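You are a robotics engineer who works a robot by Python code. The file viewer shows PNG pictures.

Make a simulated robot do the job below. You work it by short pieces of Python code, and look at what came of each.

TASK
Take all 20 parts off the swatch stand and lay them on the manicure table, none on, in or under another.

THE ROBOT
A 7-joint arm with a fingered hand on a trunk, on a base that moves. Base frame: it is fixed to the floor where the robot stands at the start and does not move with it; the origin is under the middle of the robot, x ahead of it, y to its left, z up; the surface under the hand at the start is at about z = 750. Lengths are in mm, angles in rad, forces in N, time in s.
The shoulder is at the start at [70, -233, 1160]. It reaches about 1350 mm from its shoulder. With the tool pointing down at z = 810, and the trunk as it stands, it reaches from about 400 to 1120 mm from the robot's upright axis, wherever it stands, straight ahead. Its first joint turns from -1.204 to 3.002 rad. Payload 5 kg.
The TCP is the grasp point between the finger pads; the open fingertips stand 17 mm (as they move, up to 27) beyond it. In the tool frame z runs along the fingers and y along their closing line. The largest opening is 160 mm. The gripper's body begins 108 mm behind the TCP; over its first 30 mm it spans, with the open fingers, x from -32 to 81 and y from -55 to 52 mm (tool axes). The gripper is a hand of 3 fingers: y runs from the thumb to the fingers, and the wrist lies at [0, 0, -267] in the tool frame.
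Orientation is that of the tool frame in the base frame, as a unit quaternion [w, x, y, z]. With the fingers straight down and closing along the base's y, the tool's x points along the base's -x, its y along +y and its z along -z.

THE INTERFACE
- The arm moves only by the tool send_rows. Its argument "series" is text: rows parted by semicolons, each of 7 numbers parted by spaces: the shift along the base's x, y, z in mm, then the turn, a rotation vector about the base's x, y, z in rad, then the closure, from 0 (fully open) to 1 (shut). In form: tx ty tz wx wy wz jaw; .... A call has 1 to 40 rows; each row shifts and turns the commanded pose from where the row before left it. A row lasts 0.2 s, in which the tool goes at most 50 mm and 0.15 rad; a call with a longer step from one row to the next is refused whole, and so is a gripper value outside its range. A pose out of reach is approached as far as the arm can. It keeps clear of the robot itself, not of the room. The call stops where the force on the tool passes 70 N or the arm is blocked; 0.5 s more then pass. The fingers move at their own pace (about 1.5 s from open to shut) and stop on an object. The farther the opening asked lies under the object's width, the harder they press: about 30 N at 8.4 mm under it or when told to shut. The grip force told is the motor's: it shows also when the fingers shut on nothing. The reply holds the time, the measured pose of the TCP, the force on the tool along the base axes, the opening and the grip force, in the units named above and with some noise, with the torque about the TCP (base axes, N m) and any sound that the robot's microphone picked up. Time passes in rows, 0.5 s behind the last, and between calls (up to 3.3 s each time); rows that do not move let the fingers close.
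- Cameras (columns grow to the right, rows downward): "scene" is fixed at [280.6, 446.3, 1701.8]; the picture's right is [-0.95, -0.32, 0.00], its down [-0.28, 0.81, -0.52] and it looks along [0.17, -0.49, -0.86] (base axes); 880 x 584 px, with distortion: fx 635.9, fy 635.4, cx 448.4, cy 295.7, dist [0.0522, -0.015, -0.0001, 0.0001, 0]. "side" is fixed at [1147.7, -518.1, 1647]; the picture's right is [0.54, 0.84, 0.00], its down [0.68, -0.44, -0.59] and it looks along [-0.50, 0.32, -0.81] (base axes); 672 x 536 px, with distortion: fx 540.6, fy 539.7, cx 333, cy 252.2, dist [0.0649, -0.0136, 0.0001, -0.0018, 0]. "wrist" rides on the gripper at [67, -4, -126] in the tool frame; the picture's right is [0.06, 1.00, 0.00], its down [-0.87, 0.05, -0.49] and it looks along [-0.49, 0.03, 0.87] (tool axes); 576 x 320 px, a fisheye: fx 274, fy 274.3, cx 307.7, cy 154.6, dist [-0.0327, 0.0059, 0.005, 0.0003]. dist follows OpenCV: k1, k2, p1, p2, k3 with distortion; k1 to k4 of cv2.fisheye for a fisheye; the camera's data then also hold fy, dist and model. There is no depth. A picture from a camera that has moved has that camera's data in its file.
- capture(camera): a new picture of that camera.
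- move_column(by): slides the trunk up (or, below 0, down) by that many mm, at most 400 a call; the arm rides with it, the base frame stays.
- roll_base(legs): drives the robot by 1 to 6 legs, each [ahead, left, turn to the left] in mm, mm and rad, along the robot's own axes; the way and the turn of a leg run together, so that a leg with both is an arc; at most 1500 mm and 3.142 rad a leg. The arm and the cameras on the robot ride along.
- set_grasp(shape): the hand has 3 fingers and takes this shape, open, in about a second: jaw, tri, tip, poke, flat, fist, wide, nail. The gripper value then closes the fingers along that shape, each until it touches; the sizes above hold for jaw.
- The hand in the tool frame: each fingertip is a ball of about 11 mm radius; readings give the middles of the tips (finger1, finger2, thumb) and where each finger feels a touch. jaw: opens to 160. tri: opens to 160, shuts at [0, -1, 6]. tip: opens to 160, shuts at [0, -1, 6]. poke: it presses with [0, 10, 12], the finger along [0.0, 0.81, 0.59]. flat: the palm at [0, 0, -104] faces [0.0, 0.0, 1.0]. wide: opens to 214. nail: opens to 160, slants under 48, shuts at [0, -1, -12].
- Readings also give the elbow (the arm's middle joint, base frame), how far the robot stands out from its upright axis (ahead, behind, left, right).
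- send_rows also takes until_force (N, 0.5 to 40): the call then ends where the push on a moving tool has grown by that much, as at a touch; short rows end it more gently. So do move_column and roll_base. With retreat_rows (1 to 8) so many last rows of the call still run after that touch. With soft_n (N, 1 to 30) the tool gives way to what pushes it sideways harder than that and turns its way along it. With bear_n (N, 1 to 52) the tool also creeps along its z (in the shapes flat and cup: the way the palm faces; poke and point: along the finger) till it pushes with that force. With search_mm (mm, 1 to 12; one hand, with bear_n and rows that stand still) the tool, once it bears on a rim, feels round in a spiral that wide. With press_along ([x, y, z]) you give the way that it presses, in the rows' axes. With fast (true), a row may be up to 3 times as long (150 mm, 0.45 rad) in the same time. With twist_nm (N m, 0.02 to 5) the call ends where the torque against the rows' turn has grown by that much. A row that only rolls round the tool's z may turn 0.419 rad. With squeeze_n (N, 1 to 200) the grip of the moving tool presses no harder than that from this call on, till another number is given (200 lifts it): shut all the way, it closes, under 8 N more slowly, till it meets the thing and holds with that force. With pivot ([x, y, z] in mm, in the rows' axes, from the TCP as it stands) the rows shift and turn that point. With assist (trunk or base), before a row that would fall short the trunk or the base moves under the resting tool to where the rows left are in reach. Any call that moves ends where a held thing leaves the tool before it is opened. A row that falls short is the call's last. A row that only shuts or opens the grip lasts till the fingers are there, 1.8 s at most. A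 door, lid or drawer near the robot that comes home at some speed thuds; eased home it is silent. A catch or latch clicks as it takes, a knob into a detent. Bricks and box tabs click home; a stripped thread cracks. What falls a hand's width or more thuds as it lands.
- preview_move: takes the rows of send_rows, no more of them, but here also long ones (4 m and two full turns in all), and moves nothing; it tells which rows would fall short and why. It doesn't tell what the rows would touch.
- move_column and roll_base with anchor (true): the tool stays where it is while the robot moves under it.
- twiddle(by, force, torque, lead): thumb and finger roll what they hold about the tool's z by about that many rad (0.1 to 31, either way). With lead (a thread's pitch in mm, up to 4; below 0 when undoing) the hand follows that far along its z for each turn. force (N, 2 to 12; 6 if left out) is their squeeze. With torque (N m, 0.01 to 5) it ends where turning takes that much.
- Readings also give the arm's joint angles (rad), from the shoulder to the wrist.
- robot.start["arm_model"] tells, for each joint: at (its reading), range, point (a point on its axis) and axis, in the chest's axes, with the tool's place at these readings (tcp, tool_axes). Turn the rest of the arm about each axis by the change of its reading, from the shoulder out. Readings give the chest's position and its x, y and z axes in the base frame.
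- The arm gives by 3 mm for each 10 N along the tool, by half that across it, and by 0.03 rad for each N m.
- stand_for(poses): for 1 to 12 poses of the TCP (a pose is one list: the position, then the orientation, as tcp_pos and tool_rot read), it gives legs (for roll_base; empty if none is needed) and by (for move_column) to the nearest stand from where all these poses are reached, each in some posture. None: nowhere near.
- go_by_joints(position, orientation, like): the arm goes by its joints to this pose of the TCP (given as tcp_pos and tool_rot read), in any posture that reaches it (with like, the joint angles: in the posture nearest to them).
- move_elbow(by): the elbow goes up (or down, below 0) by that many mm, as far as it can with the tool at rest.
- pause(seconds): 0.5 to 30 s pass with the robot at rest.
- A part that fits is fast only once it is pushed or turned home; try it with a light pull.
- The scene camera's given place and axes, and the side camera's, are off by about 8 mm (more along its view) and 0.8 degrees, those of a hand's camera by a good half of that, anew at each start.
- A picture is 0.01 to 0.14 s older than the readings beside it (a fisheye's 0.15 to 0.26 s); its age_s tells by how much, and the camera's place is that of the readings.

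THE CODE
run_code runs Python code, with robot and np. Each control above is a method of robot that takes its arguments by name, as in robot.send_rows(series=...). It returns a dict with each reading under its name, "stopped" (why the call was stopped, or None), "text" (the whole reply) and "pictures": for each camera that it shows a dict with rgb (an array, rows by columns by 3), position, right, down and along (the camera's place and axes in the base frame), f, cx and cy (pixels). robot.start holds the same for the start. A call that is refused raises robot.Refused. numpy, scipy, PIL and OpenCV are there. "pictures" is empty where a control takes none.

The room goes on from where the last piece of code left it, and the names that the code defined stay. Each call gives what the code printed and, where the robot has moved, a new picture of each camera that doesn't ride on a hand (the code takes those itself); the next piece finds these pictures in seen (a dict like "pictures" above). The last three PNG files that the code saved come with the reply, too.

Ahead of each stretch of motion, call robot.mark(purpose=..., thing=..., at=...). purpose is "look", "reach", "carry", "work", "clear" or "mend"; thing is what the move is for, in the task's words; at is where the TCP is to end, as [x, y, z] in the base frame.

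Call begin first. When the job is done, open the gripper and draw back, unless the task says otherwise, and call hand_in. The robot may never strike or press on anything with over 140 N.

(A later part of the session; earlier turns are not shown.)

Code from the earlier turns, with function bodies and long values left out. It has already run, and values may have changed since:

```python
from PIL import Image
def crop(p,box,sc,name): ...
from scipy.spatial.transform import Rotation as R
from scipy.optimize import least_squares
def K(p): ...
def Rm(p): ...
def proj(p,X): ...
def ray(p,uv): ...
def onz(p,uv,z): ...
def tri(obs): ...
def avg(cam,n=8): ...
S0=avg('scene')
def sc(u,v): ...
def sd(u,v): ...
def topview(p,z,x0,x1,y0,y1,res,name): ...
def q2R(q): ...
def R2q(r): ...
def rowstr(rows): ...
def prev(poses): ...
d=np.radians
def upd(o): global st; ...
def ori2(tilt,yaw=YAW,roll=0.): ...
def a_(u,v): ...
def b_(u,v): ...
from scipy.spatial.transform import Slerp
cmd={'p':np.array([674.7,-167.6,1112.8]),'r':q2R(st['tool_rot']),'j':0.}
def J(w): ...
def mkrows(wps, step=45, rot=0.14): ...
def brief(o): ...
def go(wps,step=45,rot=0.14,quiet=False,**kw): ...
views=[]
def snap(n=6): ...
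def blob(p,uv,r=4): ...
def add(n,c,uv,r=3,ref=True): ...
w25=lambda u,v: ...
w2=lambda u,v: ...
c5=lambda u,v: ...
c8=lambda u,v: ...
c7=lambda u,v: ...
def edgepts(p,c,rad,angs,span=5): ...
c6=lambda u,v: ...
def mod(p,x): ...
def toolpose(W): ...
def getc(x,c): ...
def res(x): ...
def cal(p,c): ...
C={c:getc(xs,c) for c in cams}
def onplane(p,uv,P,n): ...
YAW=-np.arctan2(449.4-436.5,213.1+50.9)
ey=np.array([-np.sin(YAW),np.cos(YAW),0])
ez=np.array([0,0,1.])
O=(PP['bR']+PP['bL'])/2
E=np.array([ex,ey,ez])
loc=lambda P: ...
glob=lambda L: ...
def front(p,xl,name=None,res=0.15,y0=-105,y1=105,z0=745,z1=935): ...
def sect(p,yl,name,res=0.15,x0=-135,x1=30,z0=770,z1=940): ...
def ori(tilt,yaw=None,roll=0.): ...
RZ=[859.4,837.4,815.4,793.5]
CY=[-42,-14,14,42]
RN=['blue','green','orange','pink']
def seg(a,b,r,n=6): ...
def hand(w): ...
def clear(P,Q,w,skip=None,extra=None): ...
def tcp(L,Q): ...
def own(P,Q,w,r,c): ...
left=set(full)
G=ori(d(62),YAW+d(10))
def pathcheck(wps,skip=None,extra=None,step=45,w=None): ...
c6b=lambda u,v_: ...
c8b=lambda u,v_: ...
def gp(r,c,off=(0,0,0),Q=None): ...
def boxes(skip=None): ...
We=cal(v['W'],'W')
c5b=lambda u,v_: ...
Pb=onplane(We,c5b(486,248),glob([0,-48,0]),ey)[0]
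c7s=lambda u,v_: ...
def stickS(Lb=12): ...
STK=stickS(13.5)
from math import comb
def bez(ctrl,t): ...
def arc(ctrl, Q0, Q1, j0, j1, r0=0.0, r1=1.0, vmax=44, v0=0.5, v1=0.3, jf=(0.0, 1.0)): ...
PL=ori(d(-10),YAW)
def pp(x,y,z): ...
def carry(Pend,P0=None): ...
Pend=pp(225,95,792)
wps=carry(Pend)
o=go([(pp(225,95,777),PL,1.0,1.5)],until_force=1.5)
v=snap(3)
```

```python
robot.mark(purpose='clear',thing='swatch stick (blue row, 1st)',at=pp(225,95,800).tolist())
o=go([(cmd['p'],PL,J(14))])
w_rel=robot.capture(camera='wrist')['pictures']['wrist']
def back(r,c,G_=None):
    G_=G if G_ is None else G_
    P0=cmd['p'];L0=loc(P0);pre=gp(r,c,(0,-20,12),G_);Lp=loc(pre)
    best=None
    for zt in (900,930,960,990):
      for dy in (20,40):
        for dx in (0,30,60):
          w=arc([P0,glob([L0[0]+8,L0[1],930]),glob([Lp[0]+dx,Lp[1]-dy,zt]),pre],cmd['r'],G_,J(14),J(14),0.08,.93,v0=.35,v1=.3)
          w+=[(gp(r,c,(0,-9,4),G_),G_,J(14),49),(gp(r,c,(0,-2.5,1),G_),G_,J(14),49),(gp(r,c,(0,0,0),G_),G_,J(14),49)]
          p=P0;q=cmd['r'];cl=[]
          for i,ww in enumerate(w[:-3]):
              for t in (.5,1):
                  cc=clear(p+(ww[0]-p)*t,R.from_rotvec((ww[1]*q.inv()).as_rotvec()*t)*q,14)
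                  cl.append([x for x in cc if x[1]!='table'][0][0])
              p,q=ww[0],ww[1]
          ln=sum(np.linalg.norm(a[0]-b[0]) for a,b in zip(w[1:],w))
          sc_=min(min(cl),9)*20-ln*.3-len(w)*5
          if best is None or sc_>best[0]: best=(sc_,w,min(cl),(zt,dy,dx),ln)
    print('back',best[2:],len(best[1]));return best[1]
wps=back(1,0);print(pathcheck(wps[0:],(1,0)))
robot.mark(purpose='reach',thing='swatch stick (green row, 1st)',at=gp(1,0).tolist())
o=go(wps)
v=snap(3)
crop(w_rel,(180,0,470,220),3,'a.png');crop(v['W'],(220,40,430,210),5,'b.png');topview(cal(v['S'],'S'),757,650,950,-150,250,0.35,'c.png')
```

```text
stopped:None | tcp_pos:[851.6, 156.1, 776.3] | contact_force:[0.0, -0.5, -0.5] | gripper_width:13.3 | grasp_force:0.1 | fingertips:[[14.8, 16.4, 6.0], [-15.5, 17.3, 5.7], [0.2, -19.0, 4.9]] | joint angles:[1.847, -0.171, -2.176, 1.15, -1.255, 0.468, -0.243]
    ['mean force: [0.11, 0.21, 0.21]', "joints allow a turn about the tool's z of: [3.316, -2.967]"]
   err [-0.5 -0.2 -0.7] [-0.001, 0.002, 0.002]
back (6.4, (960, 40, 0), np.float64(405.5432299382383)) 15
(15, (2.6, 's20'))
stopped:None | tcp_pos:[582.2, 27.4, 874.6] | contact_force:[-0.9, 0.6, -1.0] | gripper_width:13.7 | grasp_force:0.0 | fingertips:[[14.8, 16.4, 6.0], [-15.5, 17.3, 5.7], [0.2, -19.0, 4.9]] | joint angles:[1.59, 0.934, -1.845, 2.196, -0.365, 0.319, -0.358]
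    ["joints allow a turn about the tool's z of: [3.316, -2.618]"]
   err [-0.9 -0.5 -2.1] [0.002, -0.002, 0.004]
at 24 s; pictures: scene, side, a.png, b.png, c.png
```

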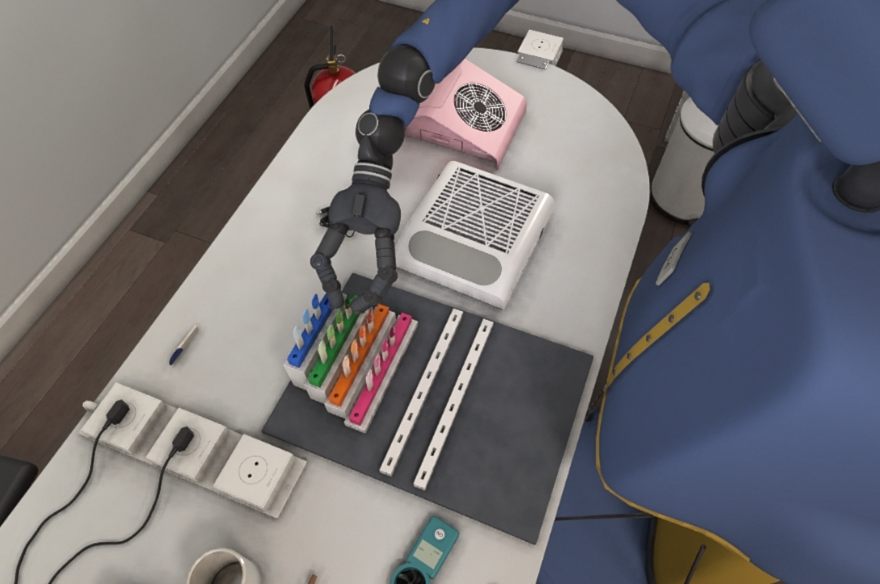

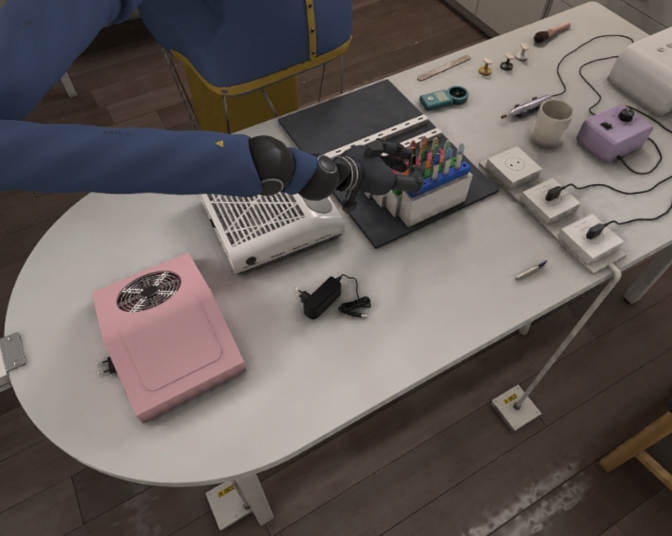

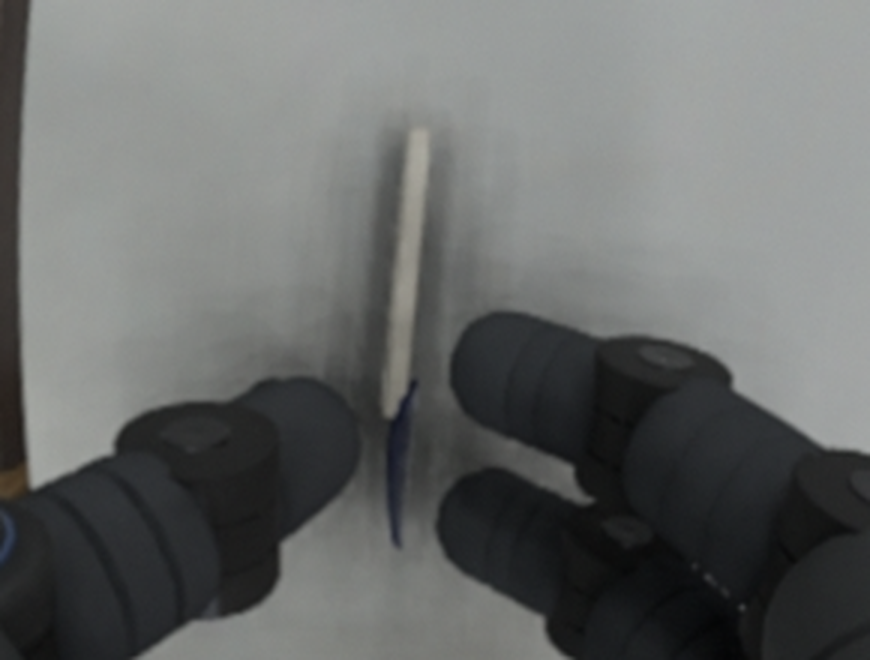

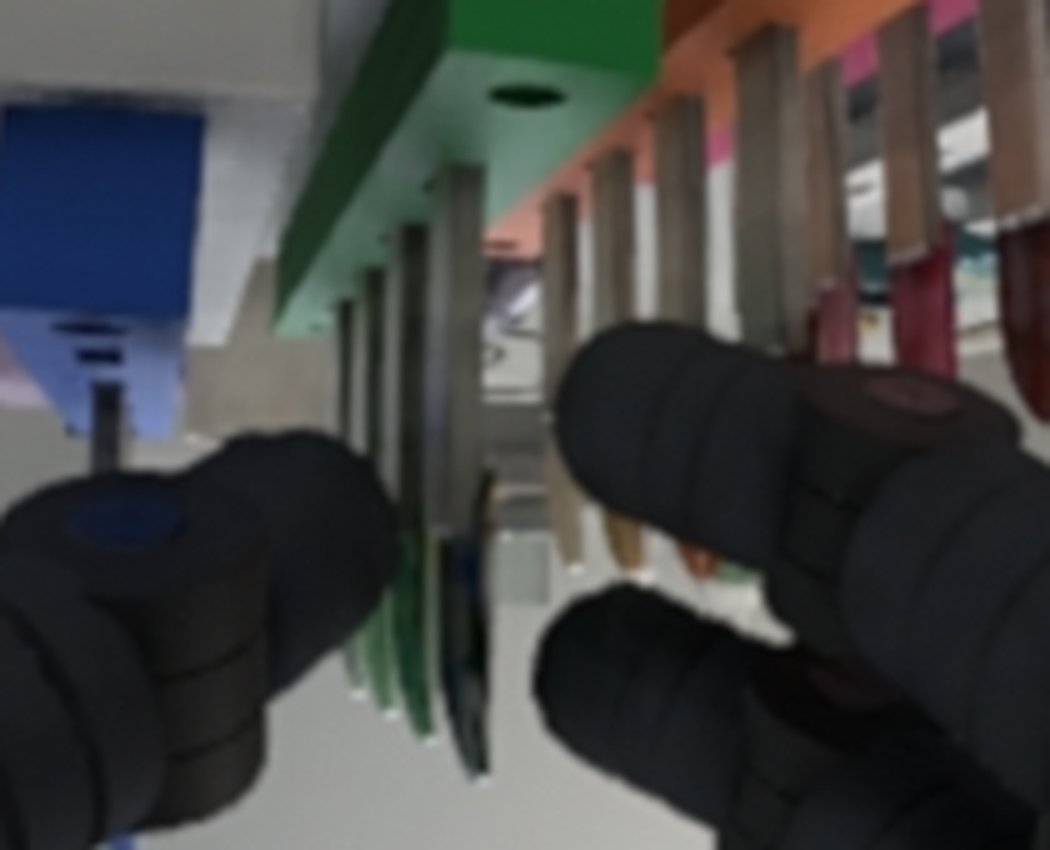

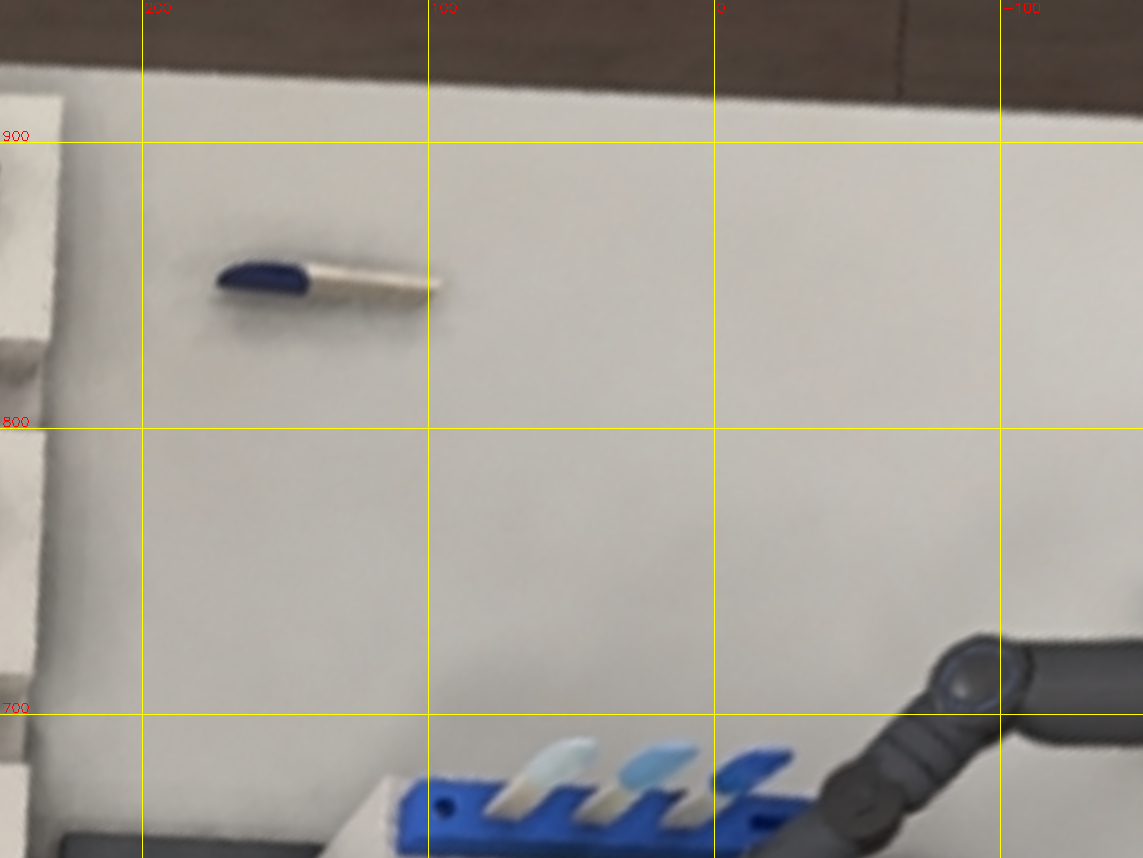

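```python
for ro in (12,18,24):
  for be in (10,4):
    out=[]
    for x,y in [(192,95),(93,95),(225,-5),(93,-5),(258,-105),(93,-105)]:
        Q=ori(d(-be),YAW,d(-ro))
        t=prev([(pp(0,-50,945),ori(d(40),YAW+d(7))),(pp(x,y,779),Q)])['text'].split('\n')[0]
        out.append('ok' if t.startswith('every') else t[t.find('short by'):][:36])
    print(ro,be,Q.apply([0,0,1]).round(2).tolist(),out)
crop(S0,(380,220,520,320),8,'a.png');crop(views[2]['D'],(270,140,360,250),9,'b.png')
```

```text
12 10 [0.2, -0.18, -0.96] ['ok', 'ok', 'ok', 'ok', 'ok', 'ok']
12 4 [0.2, -0.08, -0.98] ['ok', 'ok', 'ok', 'ok', 'ok', 'ok']
18 10 [0.3, -0.19, -0.94] ['ok', 'ok', 'ok', 'ok', 'ok', 'ok']
18 4 [0.3, -0.08, -0.95] ['ok', 'ok', 'ok', 'ok', 'ok', 'ok']
24 10 [0.39, -0.19, -0.9] ['ok', 'ok', 'ok', 'ok', 'ok', 'ok']
24 4 [0.4, -0.09, -0.91] ['ok', 'ok', 'ok', 'ok', 'ok', 'ok']
at 24 s; pictures: scene, side, a.png, b.png
```

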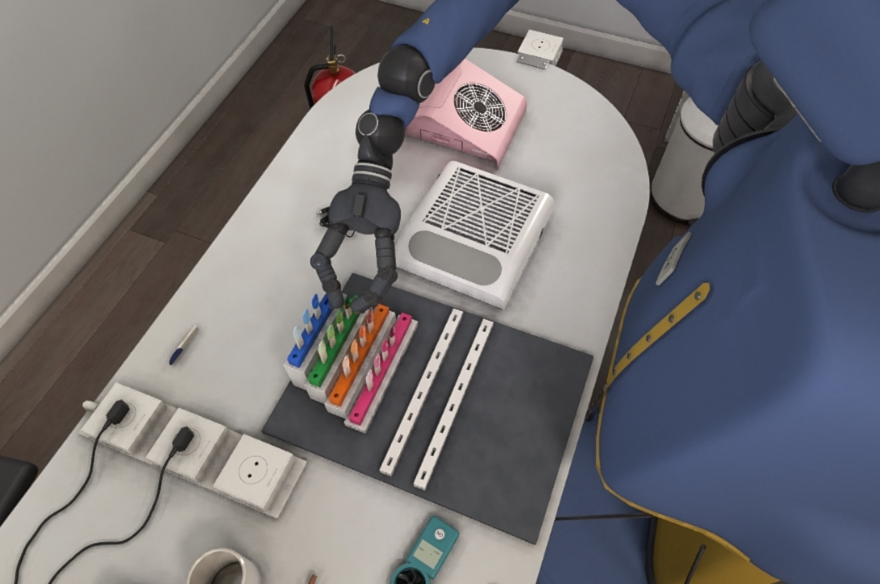

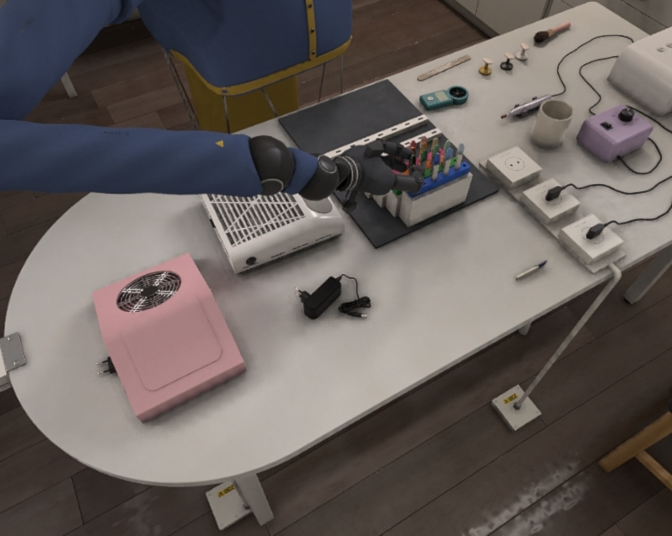

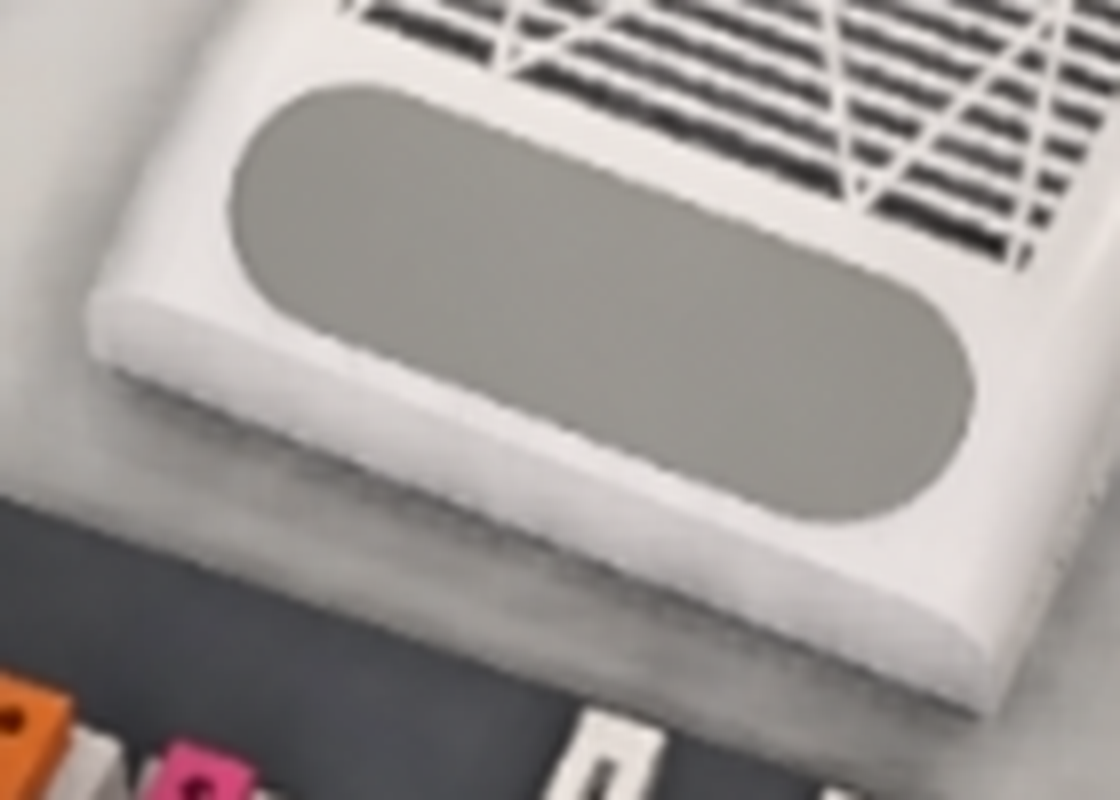

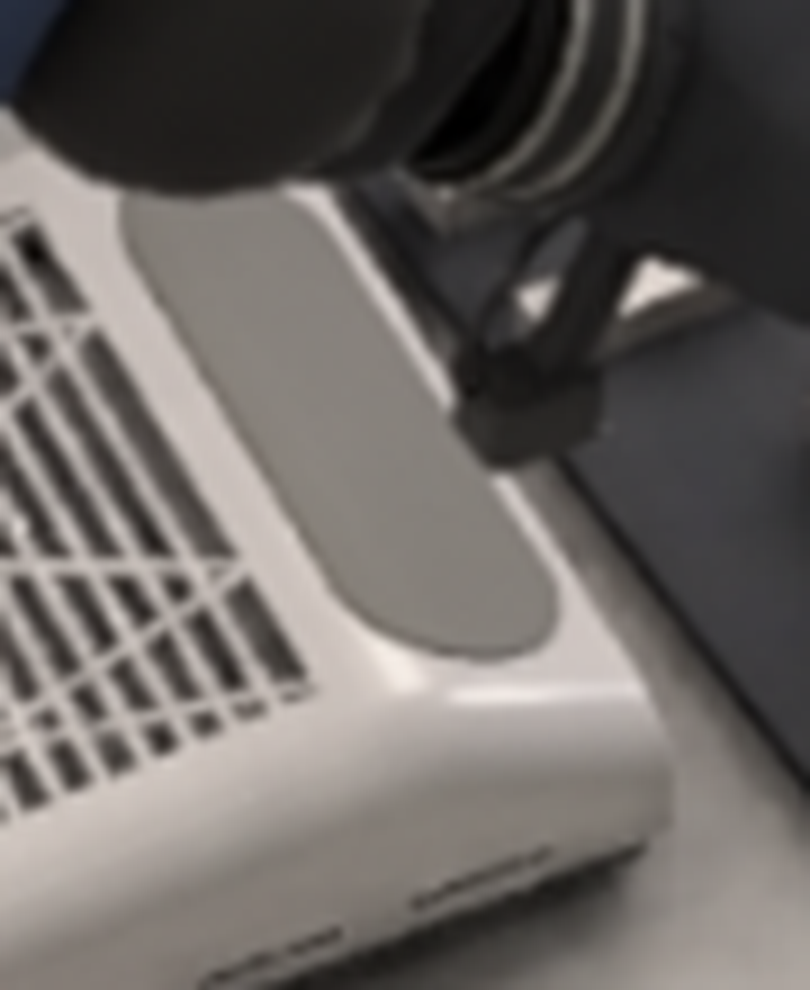

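```python
for ro in (12,18,24):
  for be in (10,4):
    out=[]
    for x,y in [(192,95),(93,95),(225,-5),(93,-5),(258,-105),(93,-105)]:
        Q=ori(d(-be),YAW,d(ro))
        t=prev([(pp(0,-50,945),ori(d(40),YAW+d(7))),(pp(x,y,779),Q)])['text'].split('\n')[0]
        out.append('ok' if t.startswith('every') else t[t.find('short by'):][:36])
    print(ro,be,Q.apply([0,0,1]).round(2).tolist(),out)
so=[(380+u/8-.5,220+v_/8-.5) for u,v_ in [(600,158),(420,92),(360,83),(300,97),(250,140),(230,200),(240,262),(280,308),(340,337),(550,425),(780,513),(840,522),(910,498),(960,445),(975,390),(955,330),(890,280),(750,220),(600,158)]]
do=[(270+u/9-.5,140+v_/9-.5) for u,v_ in [(125,250),(220,400),(335,590),(400,640),(480,660),(540,645),(558,600),(540,550),(490,470),(400,340),(320,225)]]
so=np.array(so);t=np.linspace(0,len(so)-1,400);so=np.c_[np.interp(t,range(len(so)),so[:,0]),np.interp(t,range(len(so)),so[:,1])]
def f(x):
    n=np.array([x[2],x[1],1.]);P=[470,-140,x[0]];a=onplane(C['S'],so,P,n);b=onplane(C['D'],do,P,n)
    return np.linalg.norm(a[None]-b[:,None],axis=2).min(1)
s_=least_squares(f,[815,0,0]);print(s_.x.round(2).tolist(),s_.fun);a=loc(onplane(C['S'],so,[470,-140,s_.x[0]],np.array([s_.x[2],s_.x[1],1])));print(a[::30])
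print(loc(tri([(C['S'],np.array([380+95/8,220+345/8])),(C['D'],np.array([270+668/9,140+815/9]))])[0]))
```

```text
12 10 [-0.21, -0.16, -0.96] ['ok', 'ok', 'ok', 'ok', 'ok', 'ok']
12 4 [-0.21, -0.06, -0.98] ['ok', 'ok', 'ok', 'ok', 'ok', 'ok']
18 10 [-0.31, -0.16, -0.94] ['ok', 'ok', 'ok', 'ok', 'ok', 'ok']
18 4 [-0.31, -0.05, -0.95] ['ok', 'ok', 'ok', 'ok', 'ok', 'ok']
24 10 [-0.41, -0.15, -0.9] ['short by 4.0 mm and 0.017 rad; the l', 'ok', 'ok', 'ok', 'ok', 'ok']
24 4 [-0.41, -0.05, -0.91] ['ok', 'ok', 'ok', 'ok', 'ok', 'ok']
[815.03, 0.36, 0.02] [0.5 1.8 0.6 0.3 0.6 0.6 0.4 0.4 0.6 1.3 0.2]
[[-133.5 -250.2  825.9]
 [ -86.1 -251.1  826.1]
 [ -69.4 -245.   823.9]
 [ -59.2 -230.3  818.7]
 [ -62.9 -212.9  812.5]
 [ -76.5 -201.1  808.3]
 [-100.2 -197.3  807. ]
 [-169.7 -193.1  805.7]
 [-208.1 -193.7  806. ]
 [-223.5 -205.6  810.2]
 [-228.  -222.9  816.4]
 [-220.  -237.6  821.6]
 [-194.3 -245.2  824.2]
 [-148.1 -249.   825.5]]
[ -33.6 -196.7  770.2]
at 24 s; pictures: scene, side
```

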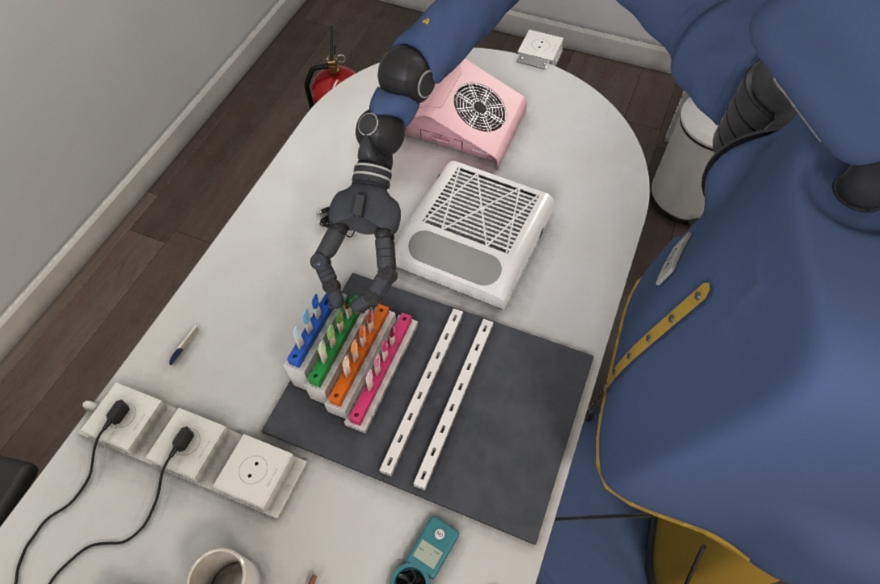

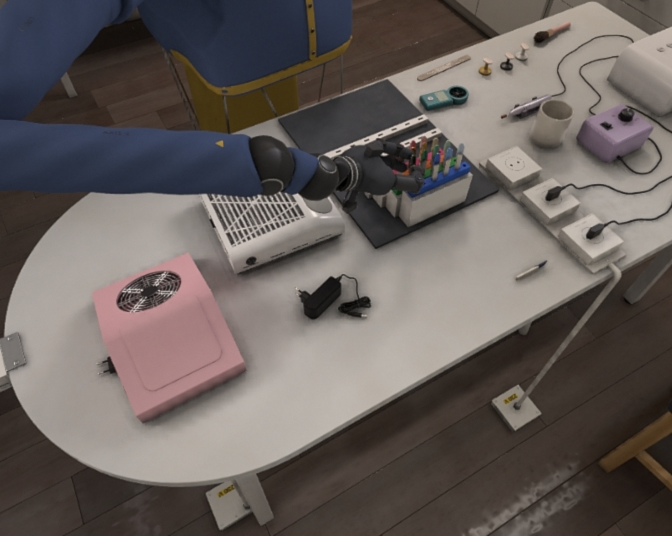

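```python
_boxes=boxes
def boxes(skip=None):
    return [b for b in _boxes(skip) if b[0]!='dust']+[('dust',[-275,-450,750],[-28,-186,827])]
_hand=hand
def hand(w): return np.r_[_hand(w),[(79,y,z,2) for y in (-18,-4,10) for z in (-110,-123,-136)]]
def stickS(G_,Lb=13.5):
    P=gp(0,0,Q=G_);pts=[]
    for z in np.linspace(RZ[0]-Lb+2,RZ[0]+58,12):
        for y in (-4,4): pts.append([*G_.inv().apply(glob([0 if z<890 else -2,CY[0]+y,z])-P),2.5 if z<886 else 4])
    return np.array(pts)
def minclear(w,p,q,wd,extra=None,skip=None):
    cl=[]
    for ww in w:
        for t in (.5,1):
            cc=clear(p+(ww[0]-p)*t,R.from_rotvec((ww[1]*q.inv()).as_rotvec()*t)*q,wd,skip,extra)
            cl.append([x for x in cc if x[1]!='table'][0])
        p,q=ww[0],ww[1]
    return min(cl)
def carry(r,c,G_,Pend,Qend):
    Pg=cmd['p'];up=[(Pg+ez*h,G_,1.,49) for h in (5,13,24)];P0=up[-1][0];L0=loc(P0);Pa=Pend+ez*9;L1=loc(Pa);S=stickS(G_);best=None
    for z1 in (935,960,990,1020):
      for dx in (0,25,50):
        for dy in (0,25):
          for r0 in (0,.15):
            w=arc([P0,glob([L0[0]+dx,L0[1]-dy,z1]),glob([L1[0]+15,L1[1],915]),Pa],G_,Qend,1,1,r0,.95,v0=.45,v1=.3)
            m=minclear(w,P0,G_,2,S);ln=sum(np.linalg.norm(a[0]-b[0]) for a,b in zip(w[1:],w))
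            sc_=min(m[0],10)*20-ln*.3-len(w)*5
            if best is None or sc_>best[0]: best=(sc_,w,m,(z1,dx,dy,r0),round(ln))
    print('carry',best[2:],len(best[1]))
    return up+best[1]+[(Pend+ez*3,Qend,1.,49),(Pend,Qend,1.,49)],best[2][0]
def short(o): print('  ',o['stopped'],'err',np.array(o['tcp_pos'])-cmd['p'],'F',o['contact_force'],'w',o['gripper_width'],o['grasp_force'],o.get('touch'),[l for l in o['text'].split('\n') if 'sound' in l or 'short' in l or 'heard' in l])
ORD=['1st','2nd','3rd','4th']
def nm(r,c): return f'swatch stick ({RN[r]} row, {ORD[c]})'
def lay(r,c,x,y,G_=None,be=6,z=780.5):
    G_=G if G_ is None else G_
    Qe=ori(d(-be),YAW,d(20));Pe=pp(x,y,z)
    left.discard((r,c));w,m=carry(r,c,G_,Pe,Qe);assert m>3
    t=prev([(a[0],a[1]) for a in w])['text'];assert t.startswith('every'),t
    o=go([(cmd['p'],G_,1.0)],squeeze_n=12,quiet=True);short(o)
    assert o['stopped'] is None and sum(t is not None and len(t)==3 for t in o.get('touch',[]))==3
    robot.mark(purpose='carry',thing=nm(r,c),at=Pe.tolist())
    o=go(w,quiet=True);short(o);assert o['stopped'] is None and o.get('touch')
    global w_hold,w_rel
    w_hold=robot.capture(camera='wrist')['pictures']['wrist']
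    robot.mark(purpose='clear',thing=nm(r,c),at=Pe.tolist())
    o=go([(cmd['p'],Qe,J(14))],quiet=True);short(o)
    w_rel=robot.capture(camera='wrist')['pictures']['wrist']
def reach(r,c,G_=None):
    G_=G if G_ is None else G_
    w=back(r,c,G_);pc=pathcheck(w[2:],(r,c)) if False else minclear(w,cmd['p'],cmd['r'],14,None,(r,c));print('  ',pc);assert pc[0]>1.5
    t=prev([(a[0],a[1]) for a in w])['text'];assert t.startswith('every'),t
    robot.mark(purpose='reach',thing=nm(r,c),at=w[-1][0].tolist())
    o=go(w,quiet=True);short(o);assert o['stopped'] is None
def show():
    v=snap(3)
    a=np.hstack([w_hold['rgb'][:220,180:470],w_rel['rgb'][:220,180:470]]);Image.fromarray(a).resize((1450,550),Image.LANCZOS).save('a.png')
    crop(v['W'],(200,20,450,210),4,'b.png');topview(cal(v['S'],'S'),757,650,950,-150,250,0.4,'c.png');return v
lay(1,0,190,95)
reach(2,0)
v=show()
```

```text
carry ((11.7, 's01'), (1020, 25, 25, 0), 357) 11
   None err [-0.   0.8 -0. ] F [1.4, -0.3, 0.1] w 1.2 11.9 [[13.6, 2.8, 6.4], [-14.1, 4.5, 2.5], [-0.4, -2.3, 5.0]] []
   None err [-0.7 -0.1 -0.9] F [0.5, 0.3, 0.5] w 1.3 11.8 [[14.3, 1.6, 7.2], [-14.3, 5.3, 1.7], [1.3, -1.2, 5.0]] []
   None err [-0.7 -0.1 -1.1] F [0.4, -0.1, 0.0] w 13.3 0.1 None []
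back (6.4, (990, 40, 30), np.float64(425.4521331687294)) 15
   (2.6, 's30')
   None err [-0.8  0.7 -0.8] F [-0.6, 0.3, -1.0] w 13.3 0.1 None []
at 35 s; pictures: scene, side, a.png, b.png, c.png
```

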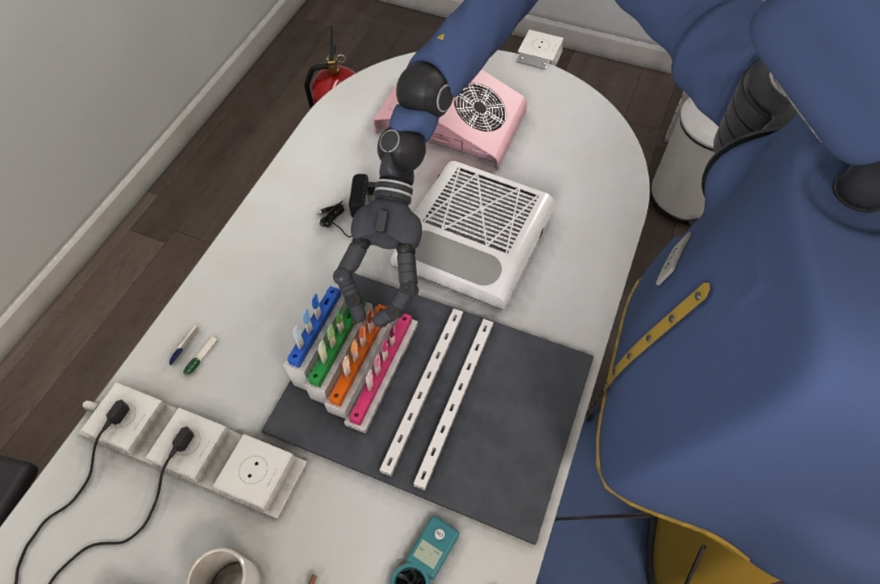

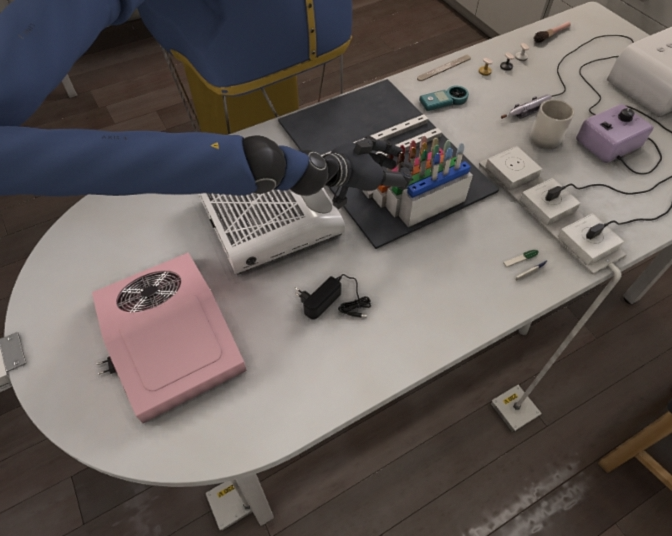

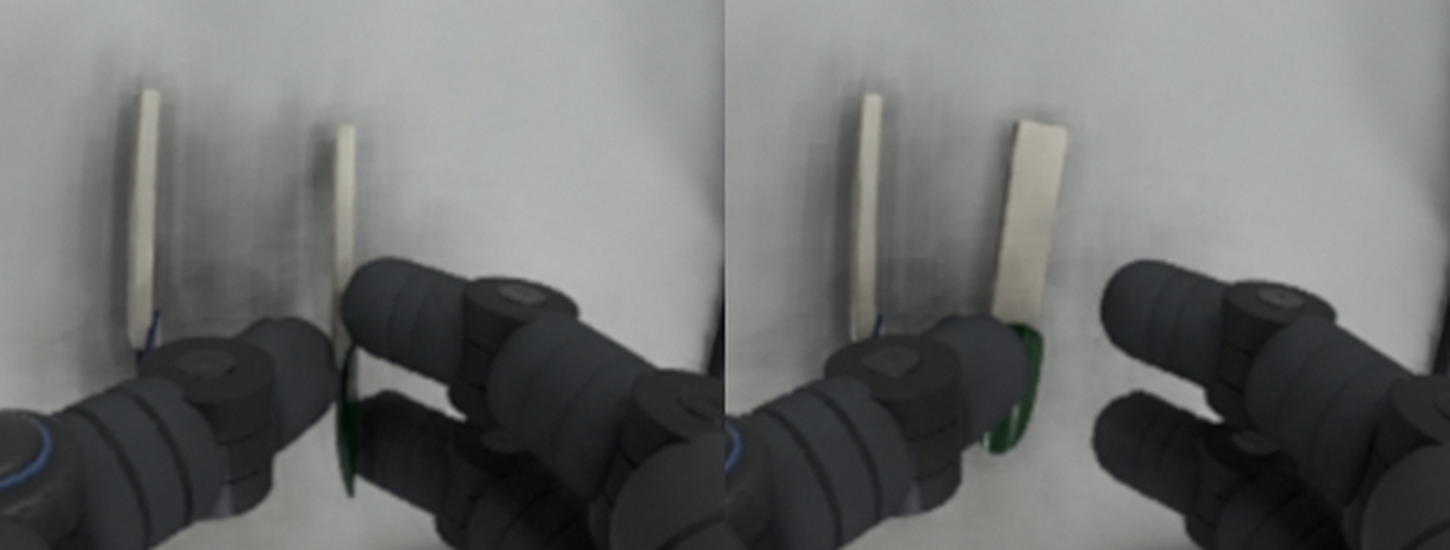

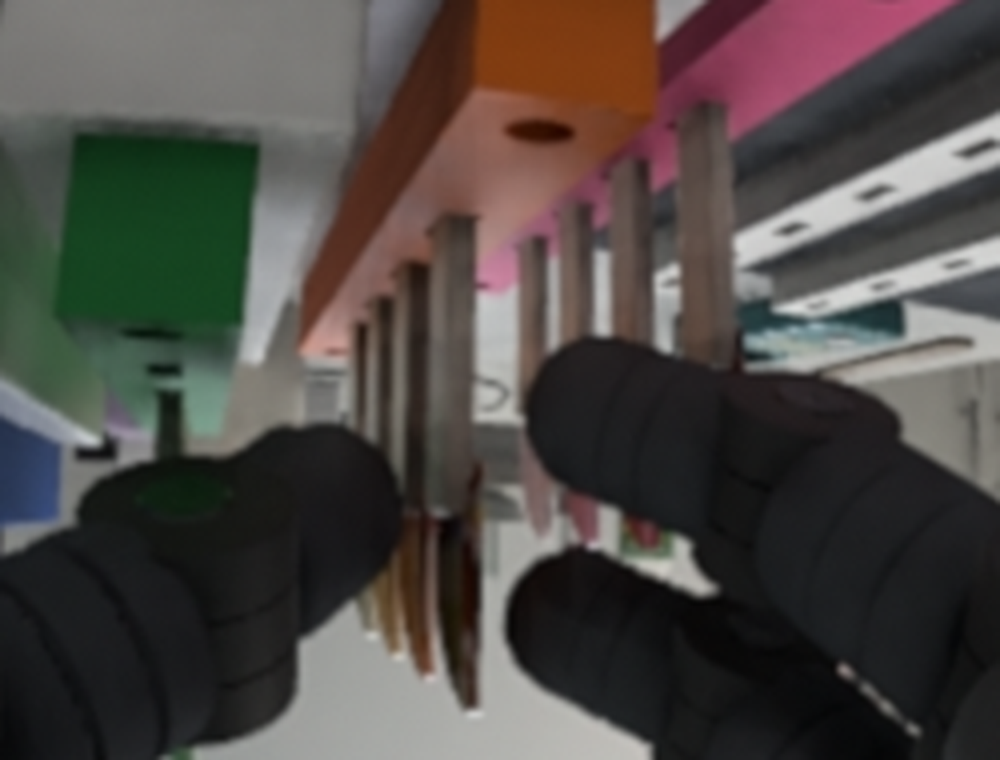

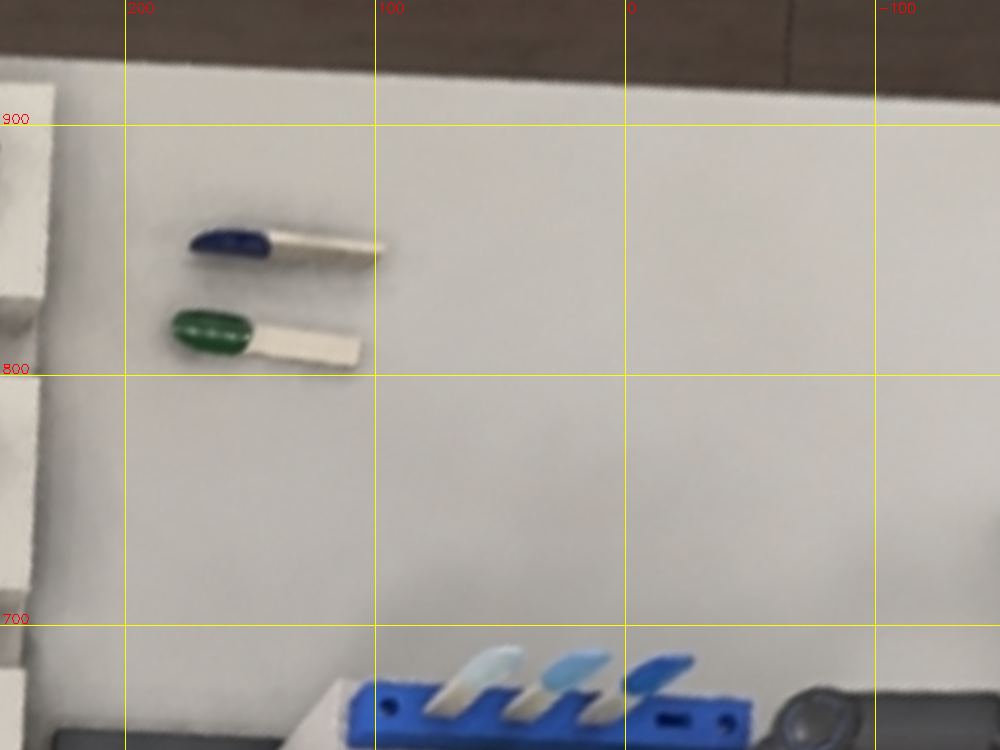

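```python
def back(r,c,G_=None):
    G_=G if G_ is None else G_
    P0=cmd['p'];L0=loc(P0);best=None
    for pre_off in ((0,-20,12),(0,-16,22)):
     pre=gp(r,c,pre_off,G_);Lp=loc(pre);po=np.array(pre_off)
     for zt in (930,960,990,1020):
      for dy in (20,40,55):
        for dx in (0,25):
          w=arc([P0,glob([L0[0]+12,L0[1],930]),glob([Lp[0]+dx,Lp[1]-dy,zt]),pre],cmd['r'],G_,J(14),J(14),0.08,.93,v0=.35,v1=.3)
          m=minclear(w,P0,cmd['r'],14)
          w+=[(gp(r,c,po*f,G_),G_,J(14),49) for f in (.45,.12,0)]
          ln=sum(np.linalg.norm(a[0]-b[0]) for a,b in zip(w[1:],w))
          sc_=min(m[0],8)*20-ln*.3-len(w)*5
          if best is None or sc_>best[0]: best=(sc_,w,m,(pre_off,zt,dy,dx),round(ln))
    print('back',best[2:],len(best[1]));return best[1]
lay(2,0,158,95)
G55=ori(d(55),YAW+d(10))
reach(3,0,G55)
v=show()
```

```text
carry ((5.2, 's01'), (1020, 50, 25, 0), 366) 11
   None err [-0.8  0.7 -0.9] F [0.7, -0.2, -0.5] w 2.2 11.4 [[14.1, 1.9, 7.3], [-14.1, 4.3, 2.8], [-0.2, -1.2, 5.6]] []
   None err [-0.2 -0.2  0.8] F [0.0, -0.4, 1.3] w 1.8 12.1 [[13.7, 2.0, 7.7], [-14.2, 4.5, 3.0], [1.1, -1.7, 5.7]] []
   None err [-0.4 -0.3  0.5] F [-0.3, -0.6, -0.2] w 14.9 0.1 None []
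back ((4.3, 's01'), ((0, -20, 12), 1020, 55, 25), 458) 16
   (4.3, 's01')
   None err [-2.3  0.4 -0.3] F [0.0, -0.4, -0.5] w 15.1 0.1 None []
at 46 s; pictures: scene, side, a.png, b.png, c.png
```

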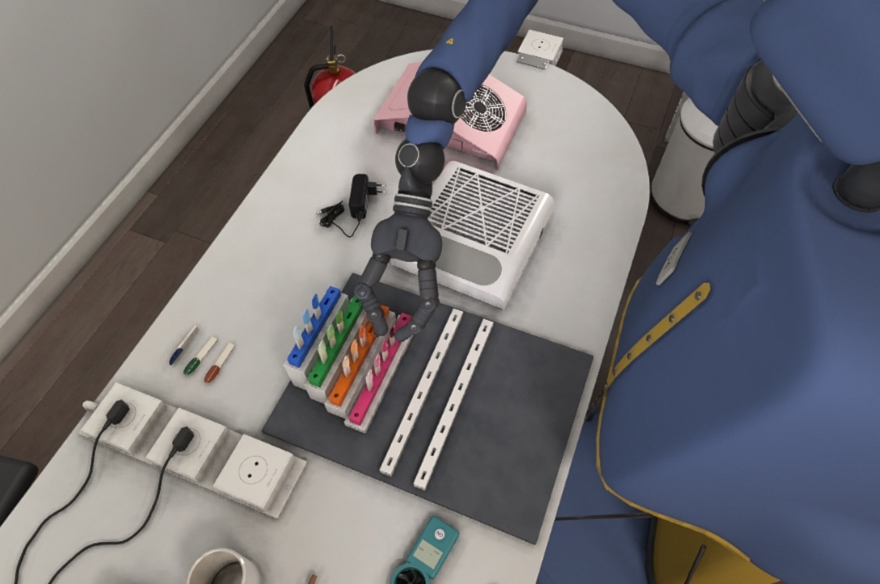

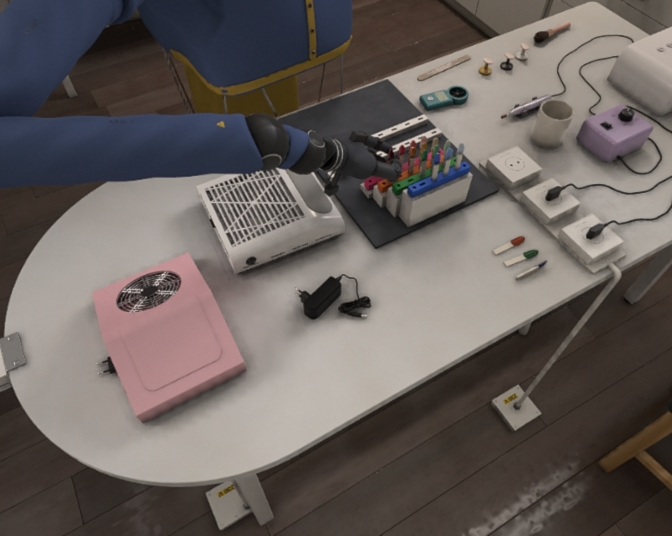

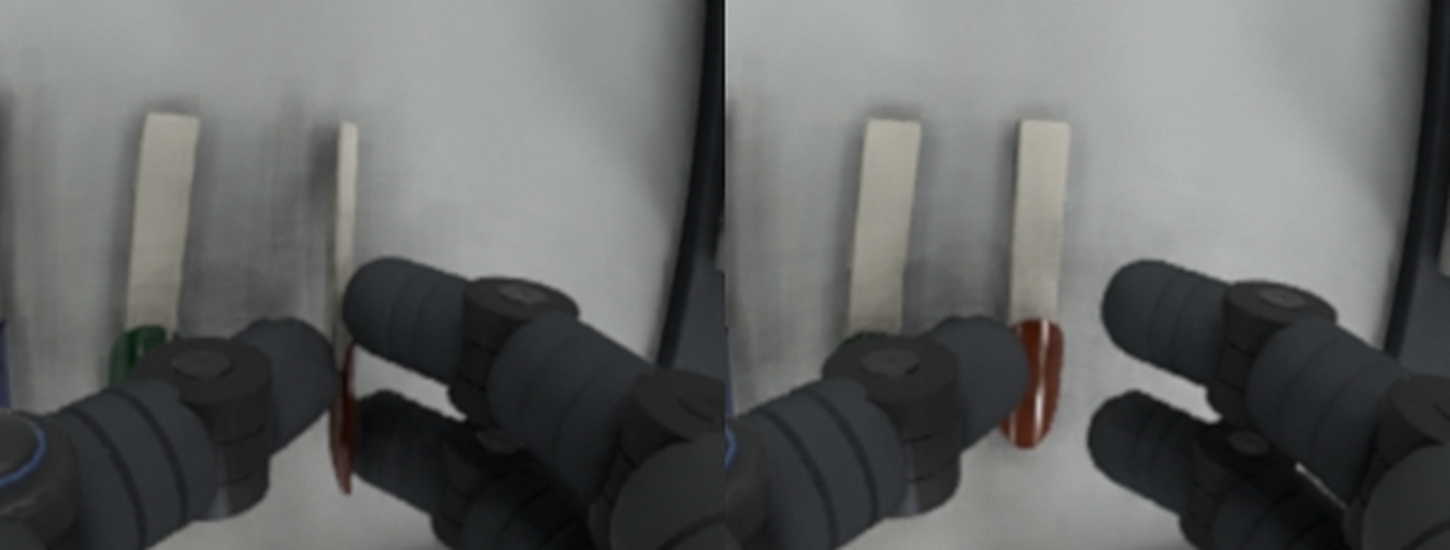

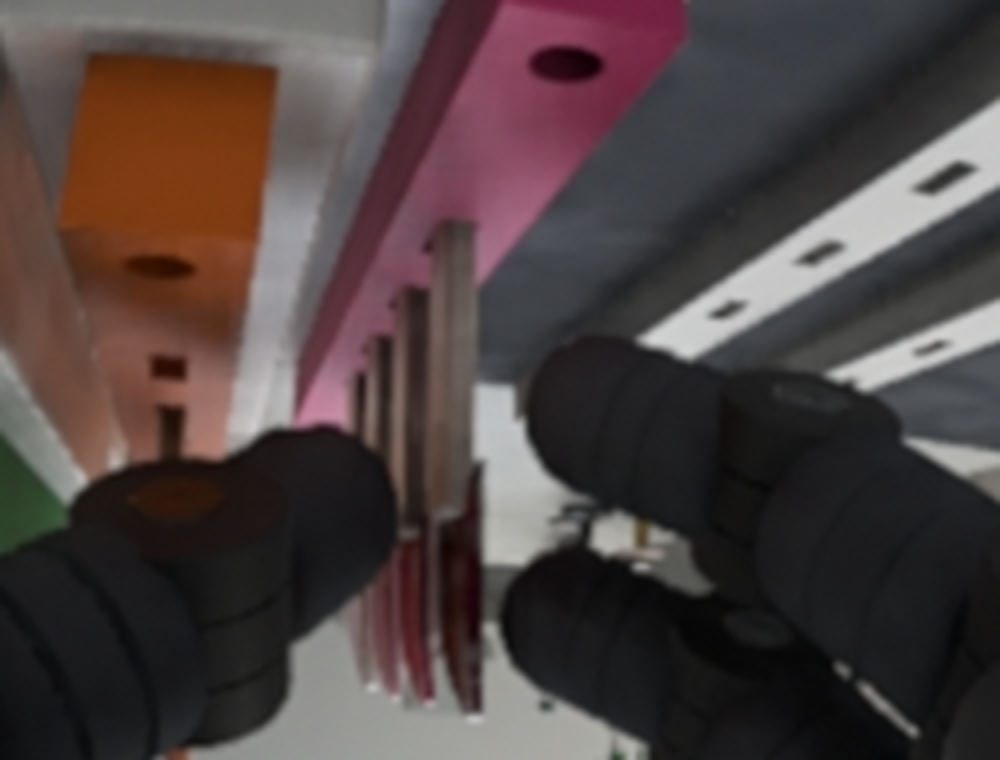

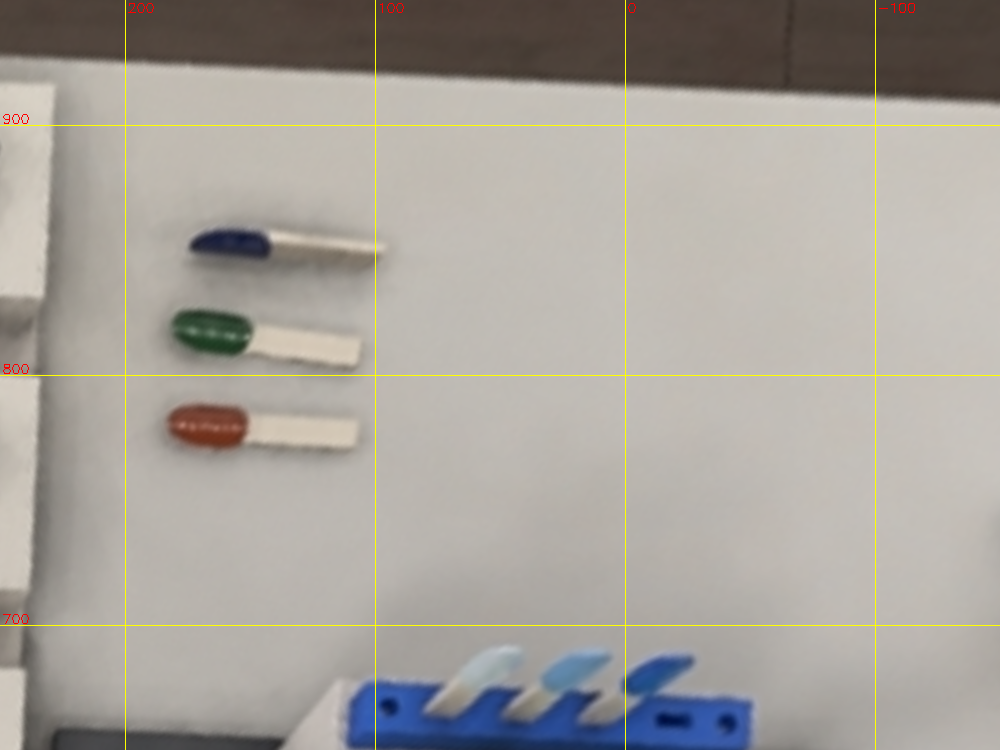

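```python
from scipy.optimize import minimize
def clearv(Ps,Qs,S,skip=None,ign=('table',)):
    B=[b for b in boxes(skip) if b[0] not in ign];lo=np.array([b[1] for b in B]);hi=np.array([b[2] for b in B])
    L=(np.einsum('nij,kj->nki',Qs.as_matrix(),S[:,:3])+Ps[:,None]-O)@E.T
    out=np.full(len(Ps),1e3)
    for l,h in zip(lo,hi):
        out=np.minimum(out,(np.linalg.norm(np.maximum(np.maximum(l-L,L-h),0),axis=2)-S[:,3]).min(1))
    return out
def dense(w,p,q):
    Ps=np.array([p]+[a[0] for a in w]);Qs=R.concatenate([q]+[a[1] for a in w]);t=np.arange(.5,len(w)+.1,.5)
    return np.c_[[np.interp(t,range(len(Ps)),Ps[:,k]) for k in range(3)]].T,Slerp(range(len(Ps)),Qs)(t)
def plan(P0,Q0,P1,Q1,j,S,x0,make,r0=0.,v0=.45,v1=.3,want=16,skip=None):
    def build(x): return arc(make(x),Q0,Q1,j,j,r0,.95,v0=v0,v1=v1)
    def ev(x):
        w=build(x);Ps,Qs=dense(w,P0,Q0);cl=clearv(Ps,Qs,S,skip)
        dist=np.minimum(np.linalg.norm(Ps-P0,axis=1),np.linalg.norm(Ps-P1,axis=1))
        need=np.minimum(want,6+dist*.25)
        return w,cl,need,np.linalg.norm(np.diff(Ps,axis=0),axis=1).sum()
    def cost(x):
        w,cl,need,ln=ev(x);return ln+25*np.maximum(need-cl,0).max()+4*np.maximum(need-cl,0).sum()
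    x0=np.array(x0,float);s=minimize(cost,x0,method='Nelder-Mead',options=dict(maxfev=160,initial_simplex=np.r_[[x0],x0+25*np.eye(len(x0))]))
    w,cl,need,ln=ev(s.x);print('   plan rows',len(w),'len',round(ln),'min clear',round(cl.min(),1),'lack',round(np.maximum(need-cl,0).max(),1),'top',round(max(a[0][2] for a in w)))
    return w,cl.min()
def carry(r,c,G_,Pend,Qend):
    Pg=cmd['p'];up=[(Pg+ez*h,G_,1.,49) for h in (5,13,24)];P0=up[-1][0];L0=loc(P0);Pa=Pend+ez*9;L1=loc(Pa)
    S=np.r_[hand(2),stickS(G_)]
    mk=lambda x:[P0,glob([L0[0]+max(x[0],-5),L0[1]-x[1],L0[2]+max(x[2],25)]),glob([x[3],L0[1]-x[4],x[5]]),glob([L1[0]+10,L1[1],L1[2]+max(x[6],50)]),Pa]
    w,m=plan(P0,G_,Pa,Qend,1.,S,[10,15,30+25*r,60,10,990,110],mk)
    return up+w+[(Pend+ez*3,Qend,1.,49),(Pend,Qend,1.,49)],m
def back(r,c,G_=None):
    G_=G if G_ is None else G_
    P0=cmd['p'];L0=loc(P0);po=np.array((0,-20,14));pre=gp(r,c,po,G_);Lp=loc(pre)
    mk=lambda x:[P0,glob([L0[0]+12,L0[1],L0[2]+max(x[0],60)]),glob([x[1],Lp[1]-x[2],x[3]]),glob([Lp[0]+np.clip(x[4],-10,10),Lp[1]-max(x[5],10),Lp[2]+max(x[6],15)]),pre]
    w,m=plan(P0,cmd['r'],pre,G_,J(14),hand(15),[120,50,20,1000,0,25,35+20*r],mk,r0=.08,v0=.35)
    return w+[(gp(r,c,po*f,G_),G_,J(14),49) for f in (.45,.12,0)]
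import time;t0=time.time()
lay(3,0,126,95,G55,be=13)
reach(0,1)
lay(0,1,94,95)
reach(1,1)
v=show();print(time.time()-t0)
```

```text
plan rows 12 len 399 min clear 11.7 lack 0.0 top 944
   None err [-1.3  1.3  1.8] F [0.7, -0.8, -0.4] w 2.7 11.4 [[13.1, 2.1, 8.0], [-14.1, 3.1, 2.7], [-0.3, -2.2, 6.3]] []
   None err [-1.2  0.8 -1.4] F [0.1, 0.3, 0.9] w 3.2 12.3 [[12.9, 2.4, 7.6], [-12.8, 2.2, 2.8], [0.6, -2.4, 6.2]] []
   None err [-1.3  0.8 -1.7] F [0.0, -0.6, 0.6] w 15.0 0.1 None []
   plan rows 11 len 272 min clear 6.8 lack 0.0 top 917
   (2.6, 's11')
   None err [-0.2  1.1  0.2] F [-0.5, 0.2, 0.0] w 14.4 0.1 None []
   plan rows 10 len 222 min clear 10.5 lack 0.0 top 929
   None err [-0.  1. -0.] F [0.8, 0.0, -0.3] w 0.0 12.2 [[14.2, 2.5, 7.3], [-13.6, 4.3, 2.5], [0.2, -3.0, 7.2]] []
   None err [-1.3  1.6 -0.1] F [-0.6, 0.3, 0.2] w 0.0 12.2 [[13.6, 0.7, 6.7], [-14.0, 3.5, 3.4], [1.2, -3.2, 6.2]] []
   None err [-1.3  1.3 -0.2] F [-1.1, -0.3, -0.2] w 13.0 0.0 None []
   plan rows 11 len 272 min clear 6.8 lack 0.0 top 903
   (2.6, 's21')
   None err [-1.5  0.8 -0.3] F [-0.3, -0.7, -0.1] w 13.4 0.0 None []
39.96287250518799
at 67 s; pictures: scene, side, a.png, b.png, c.png
```

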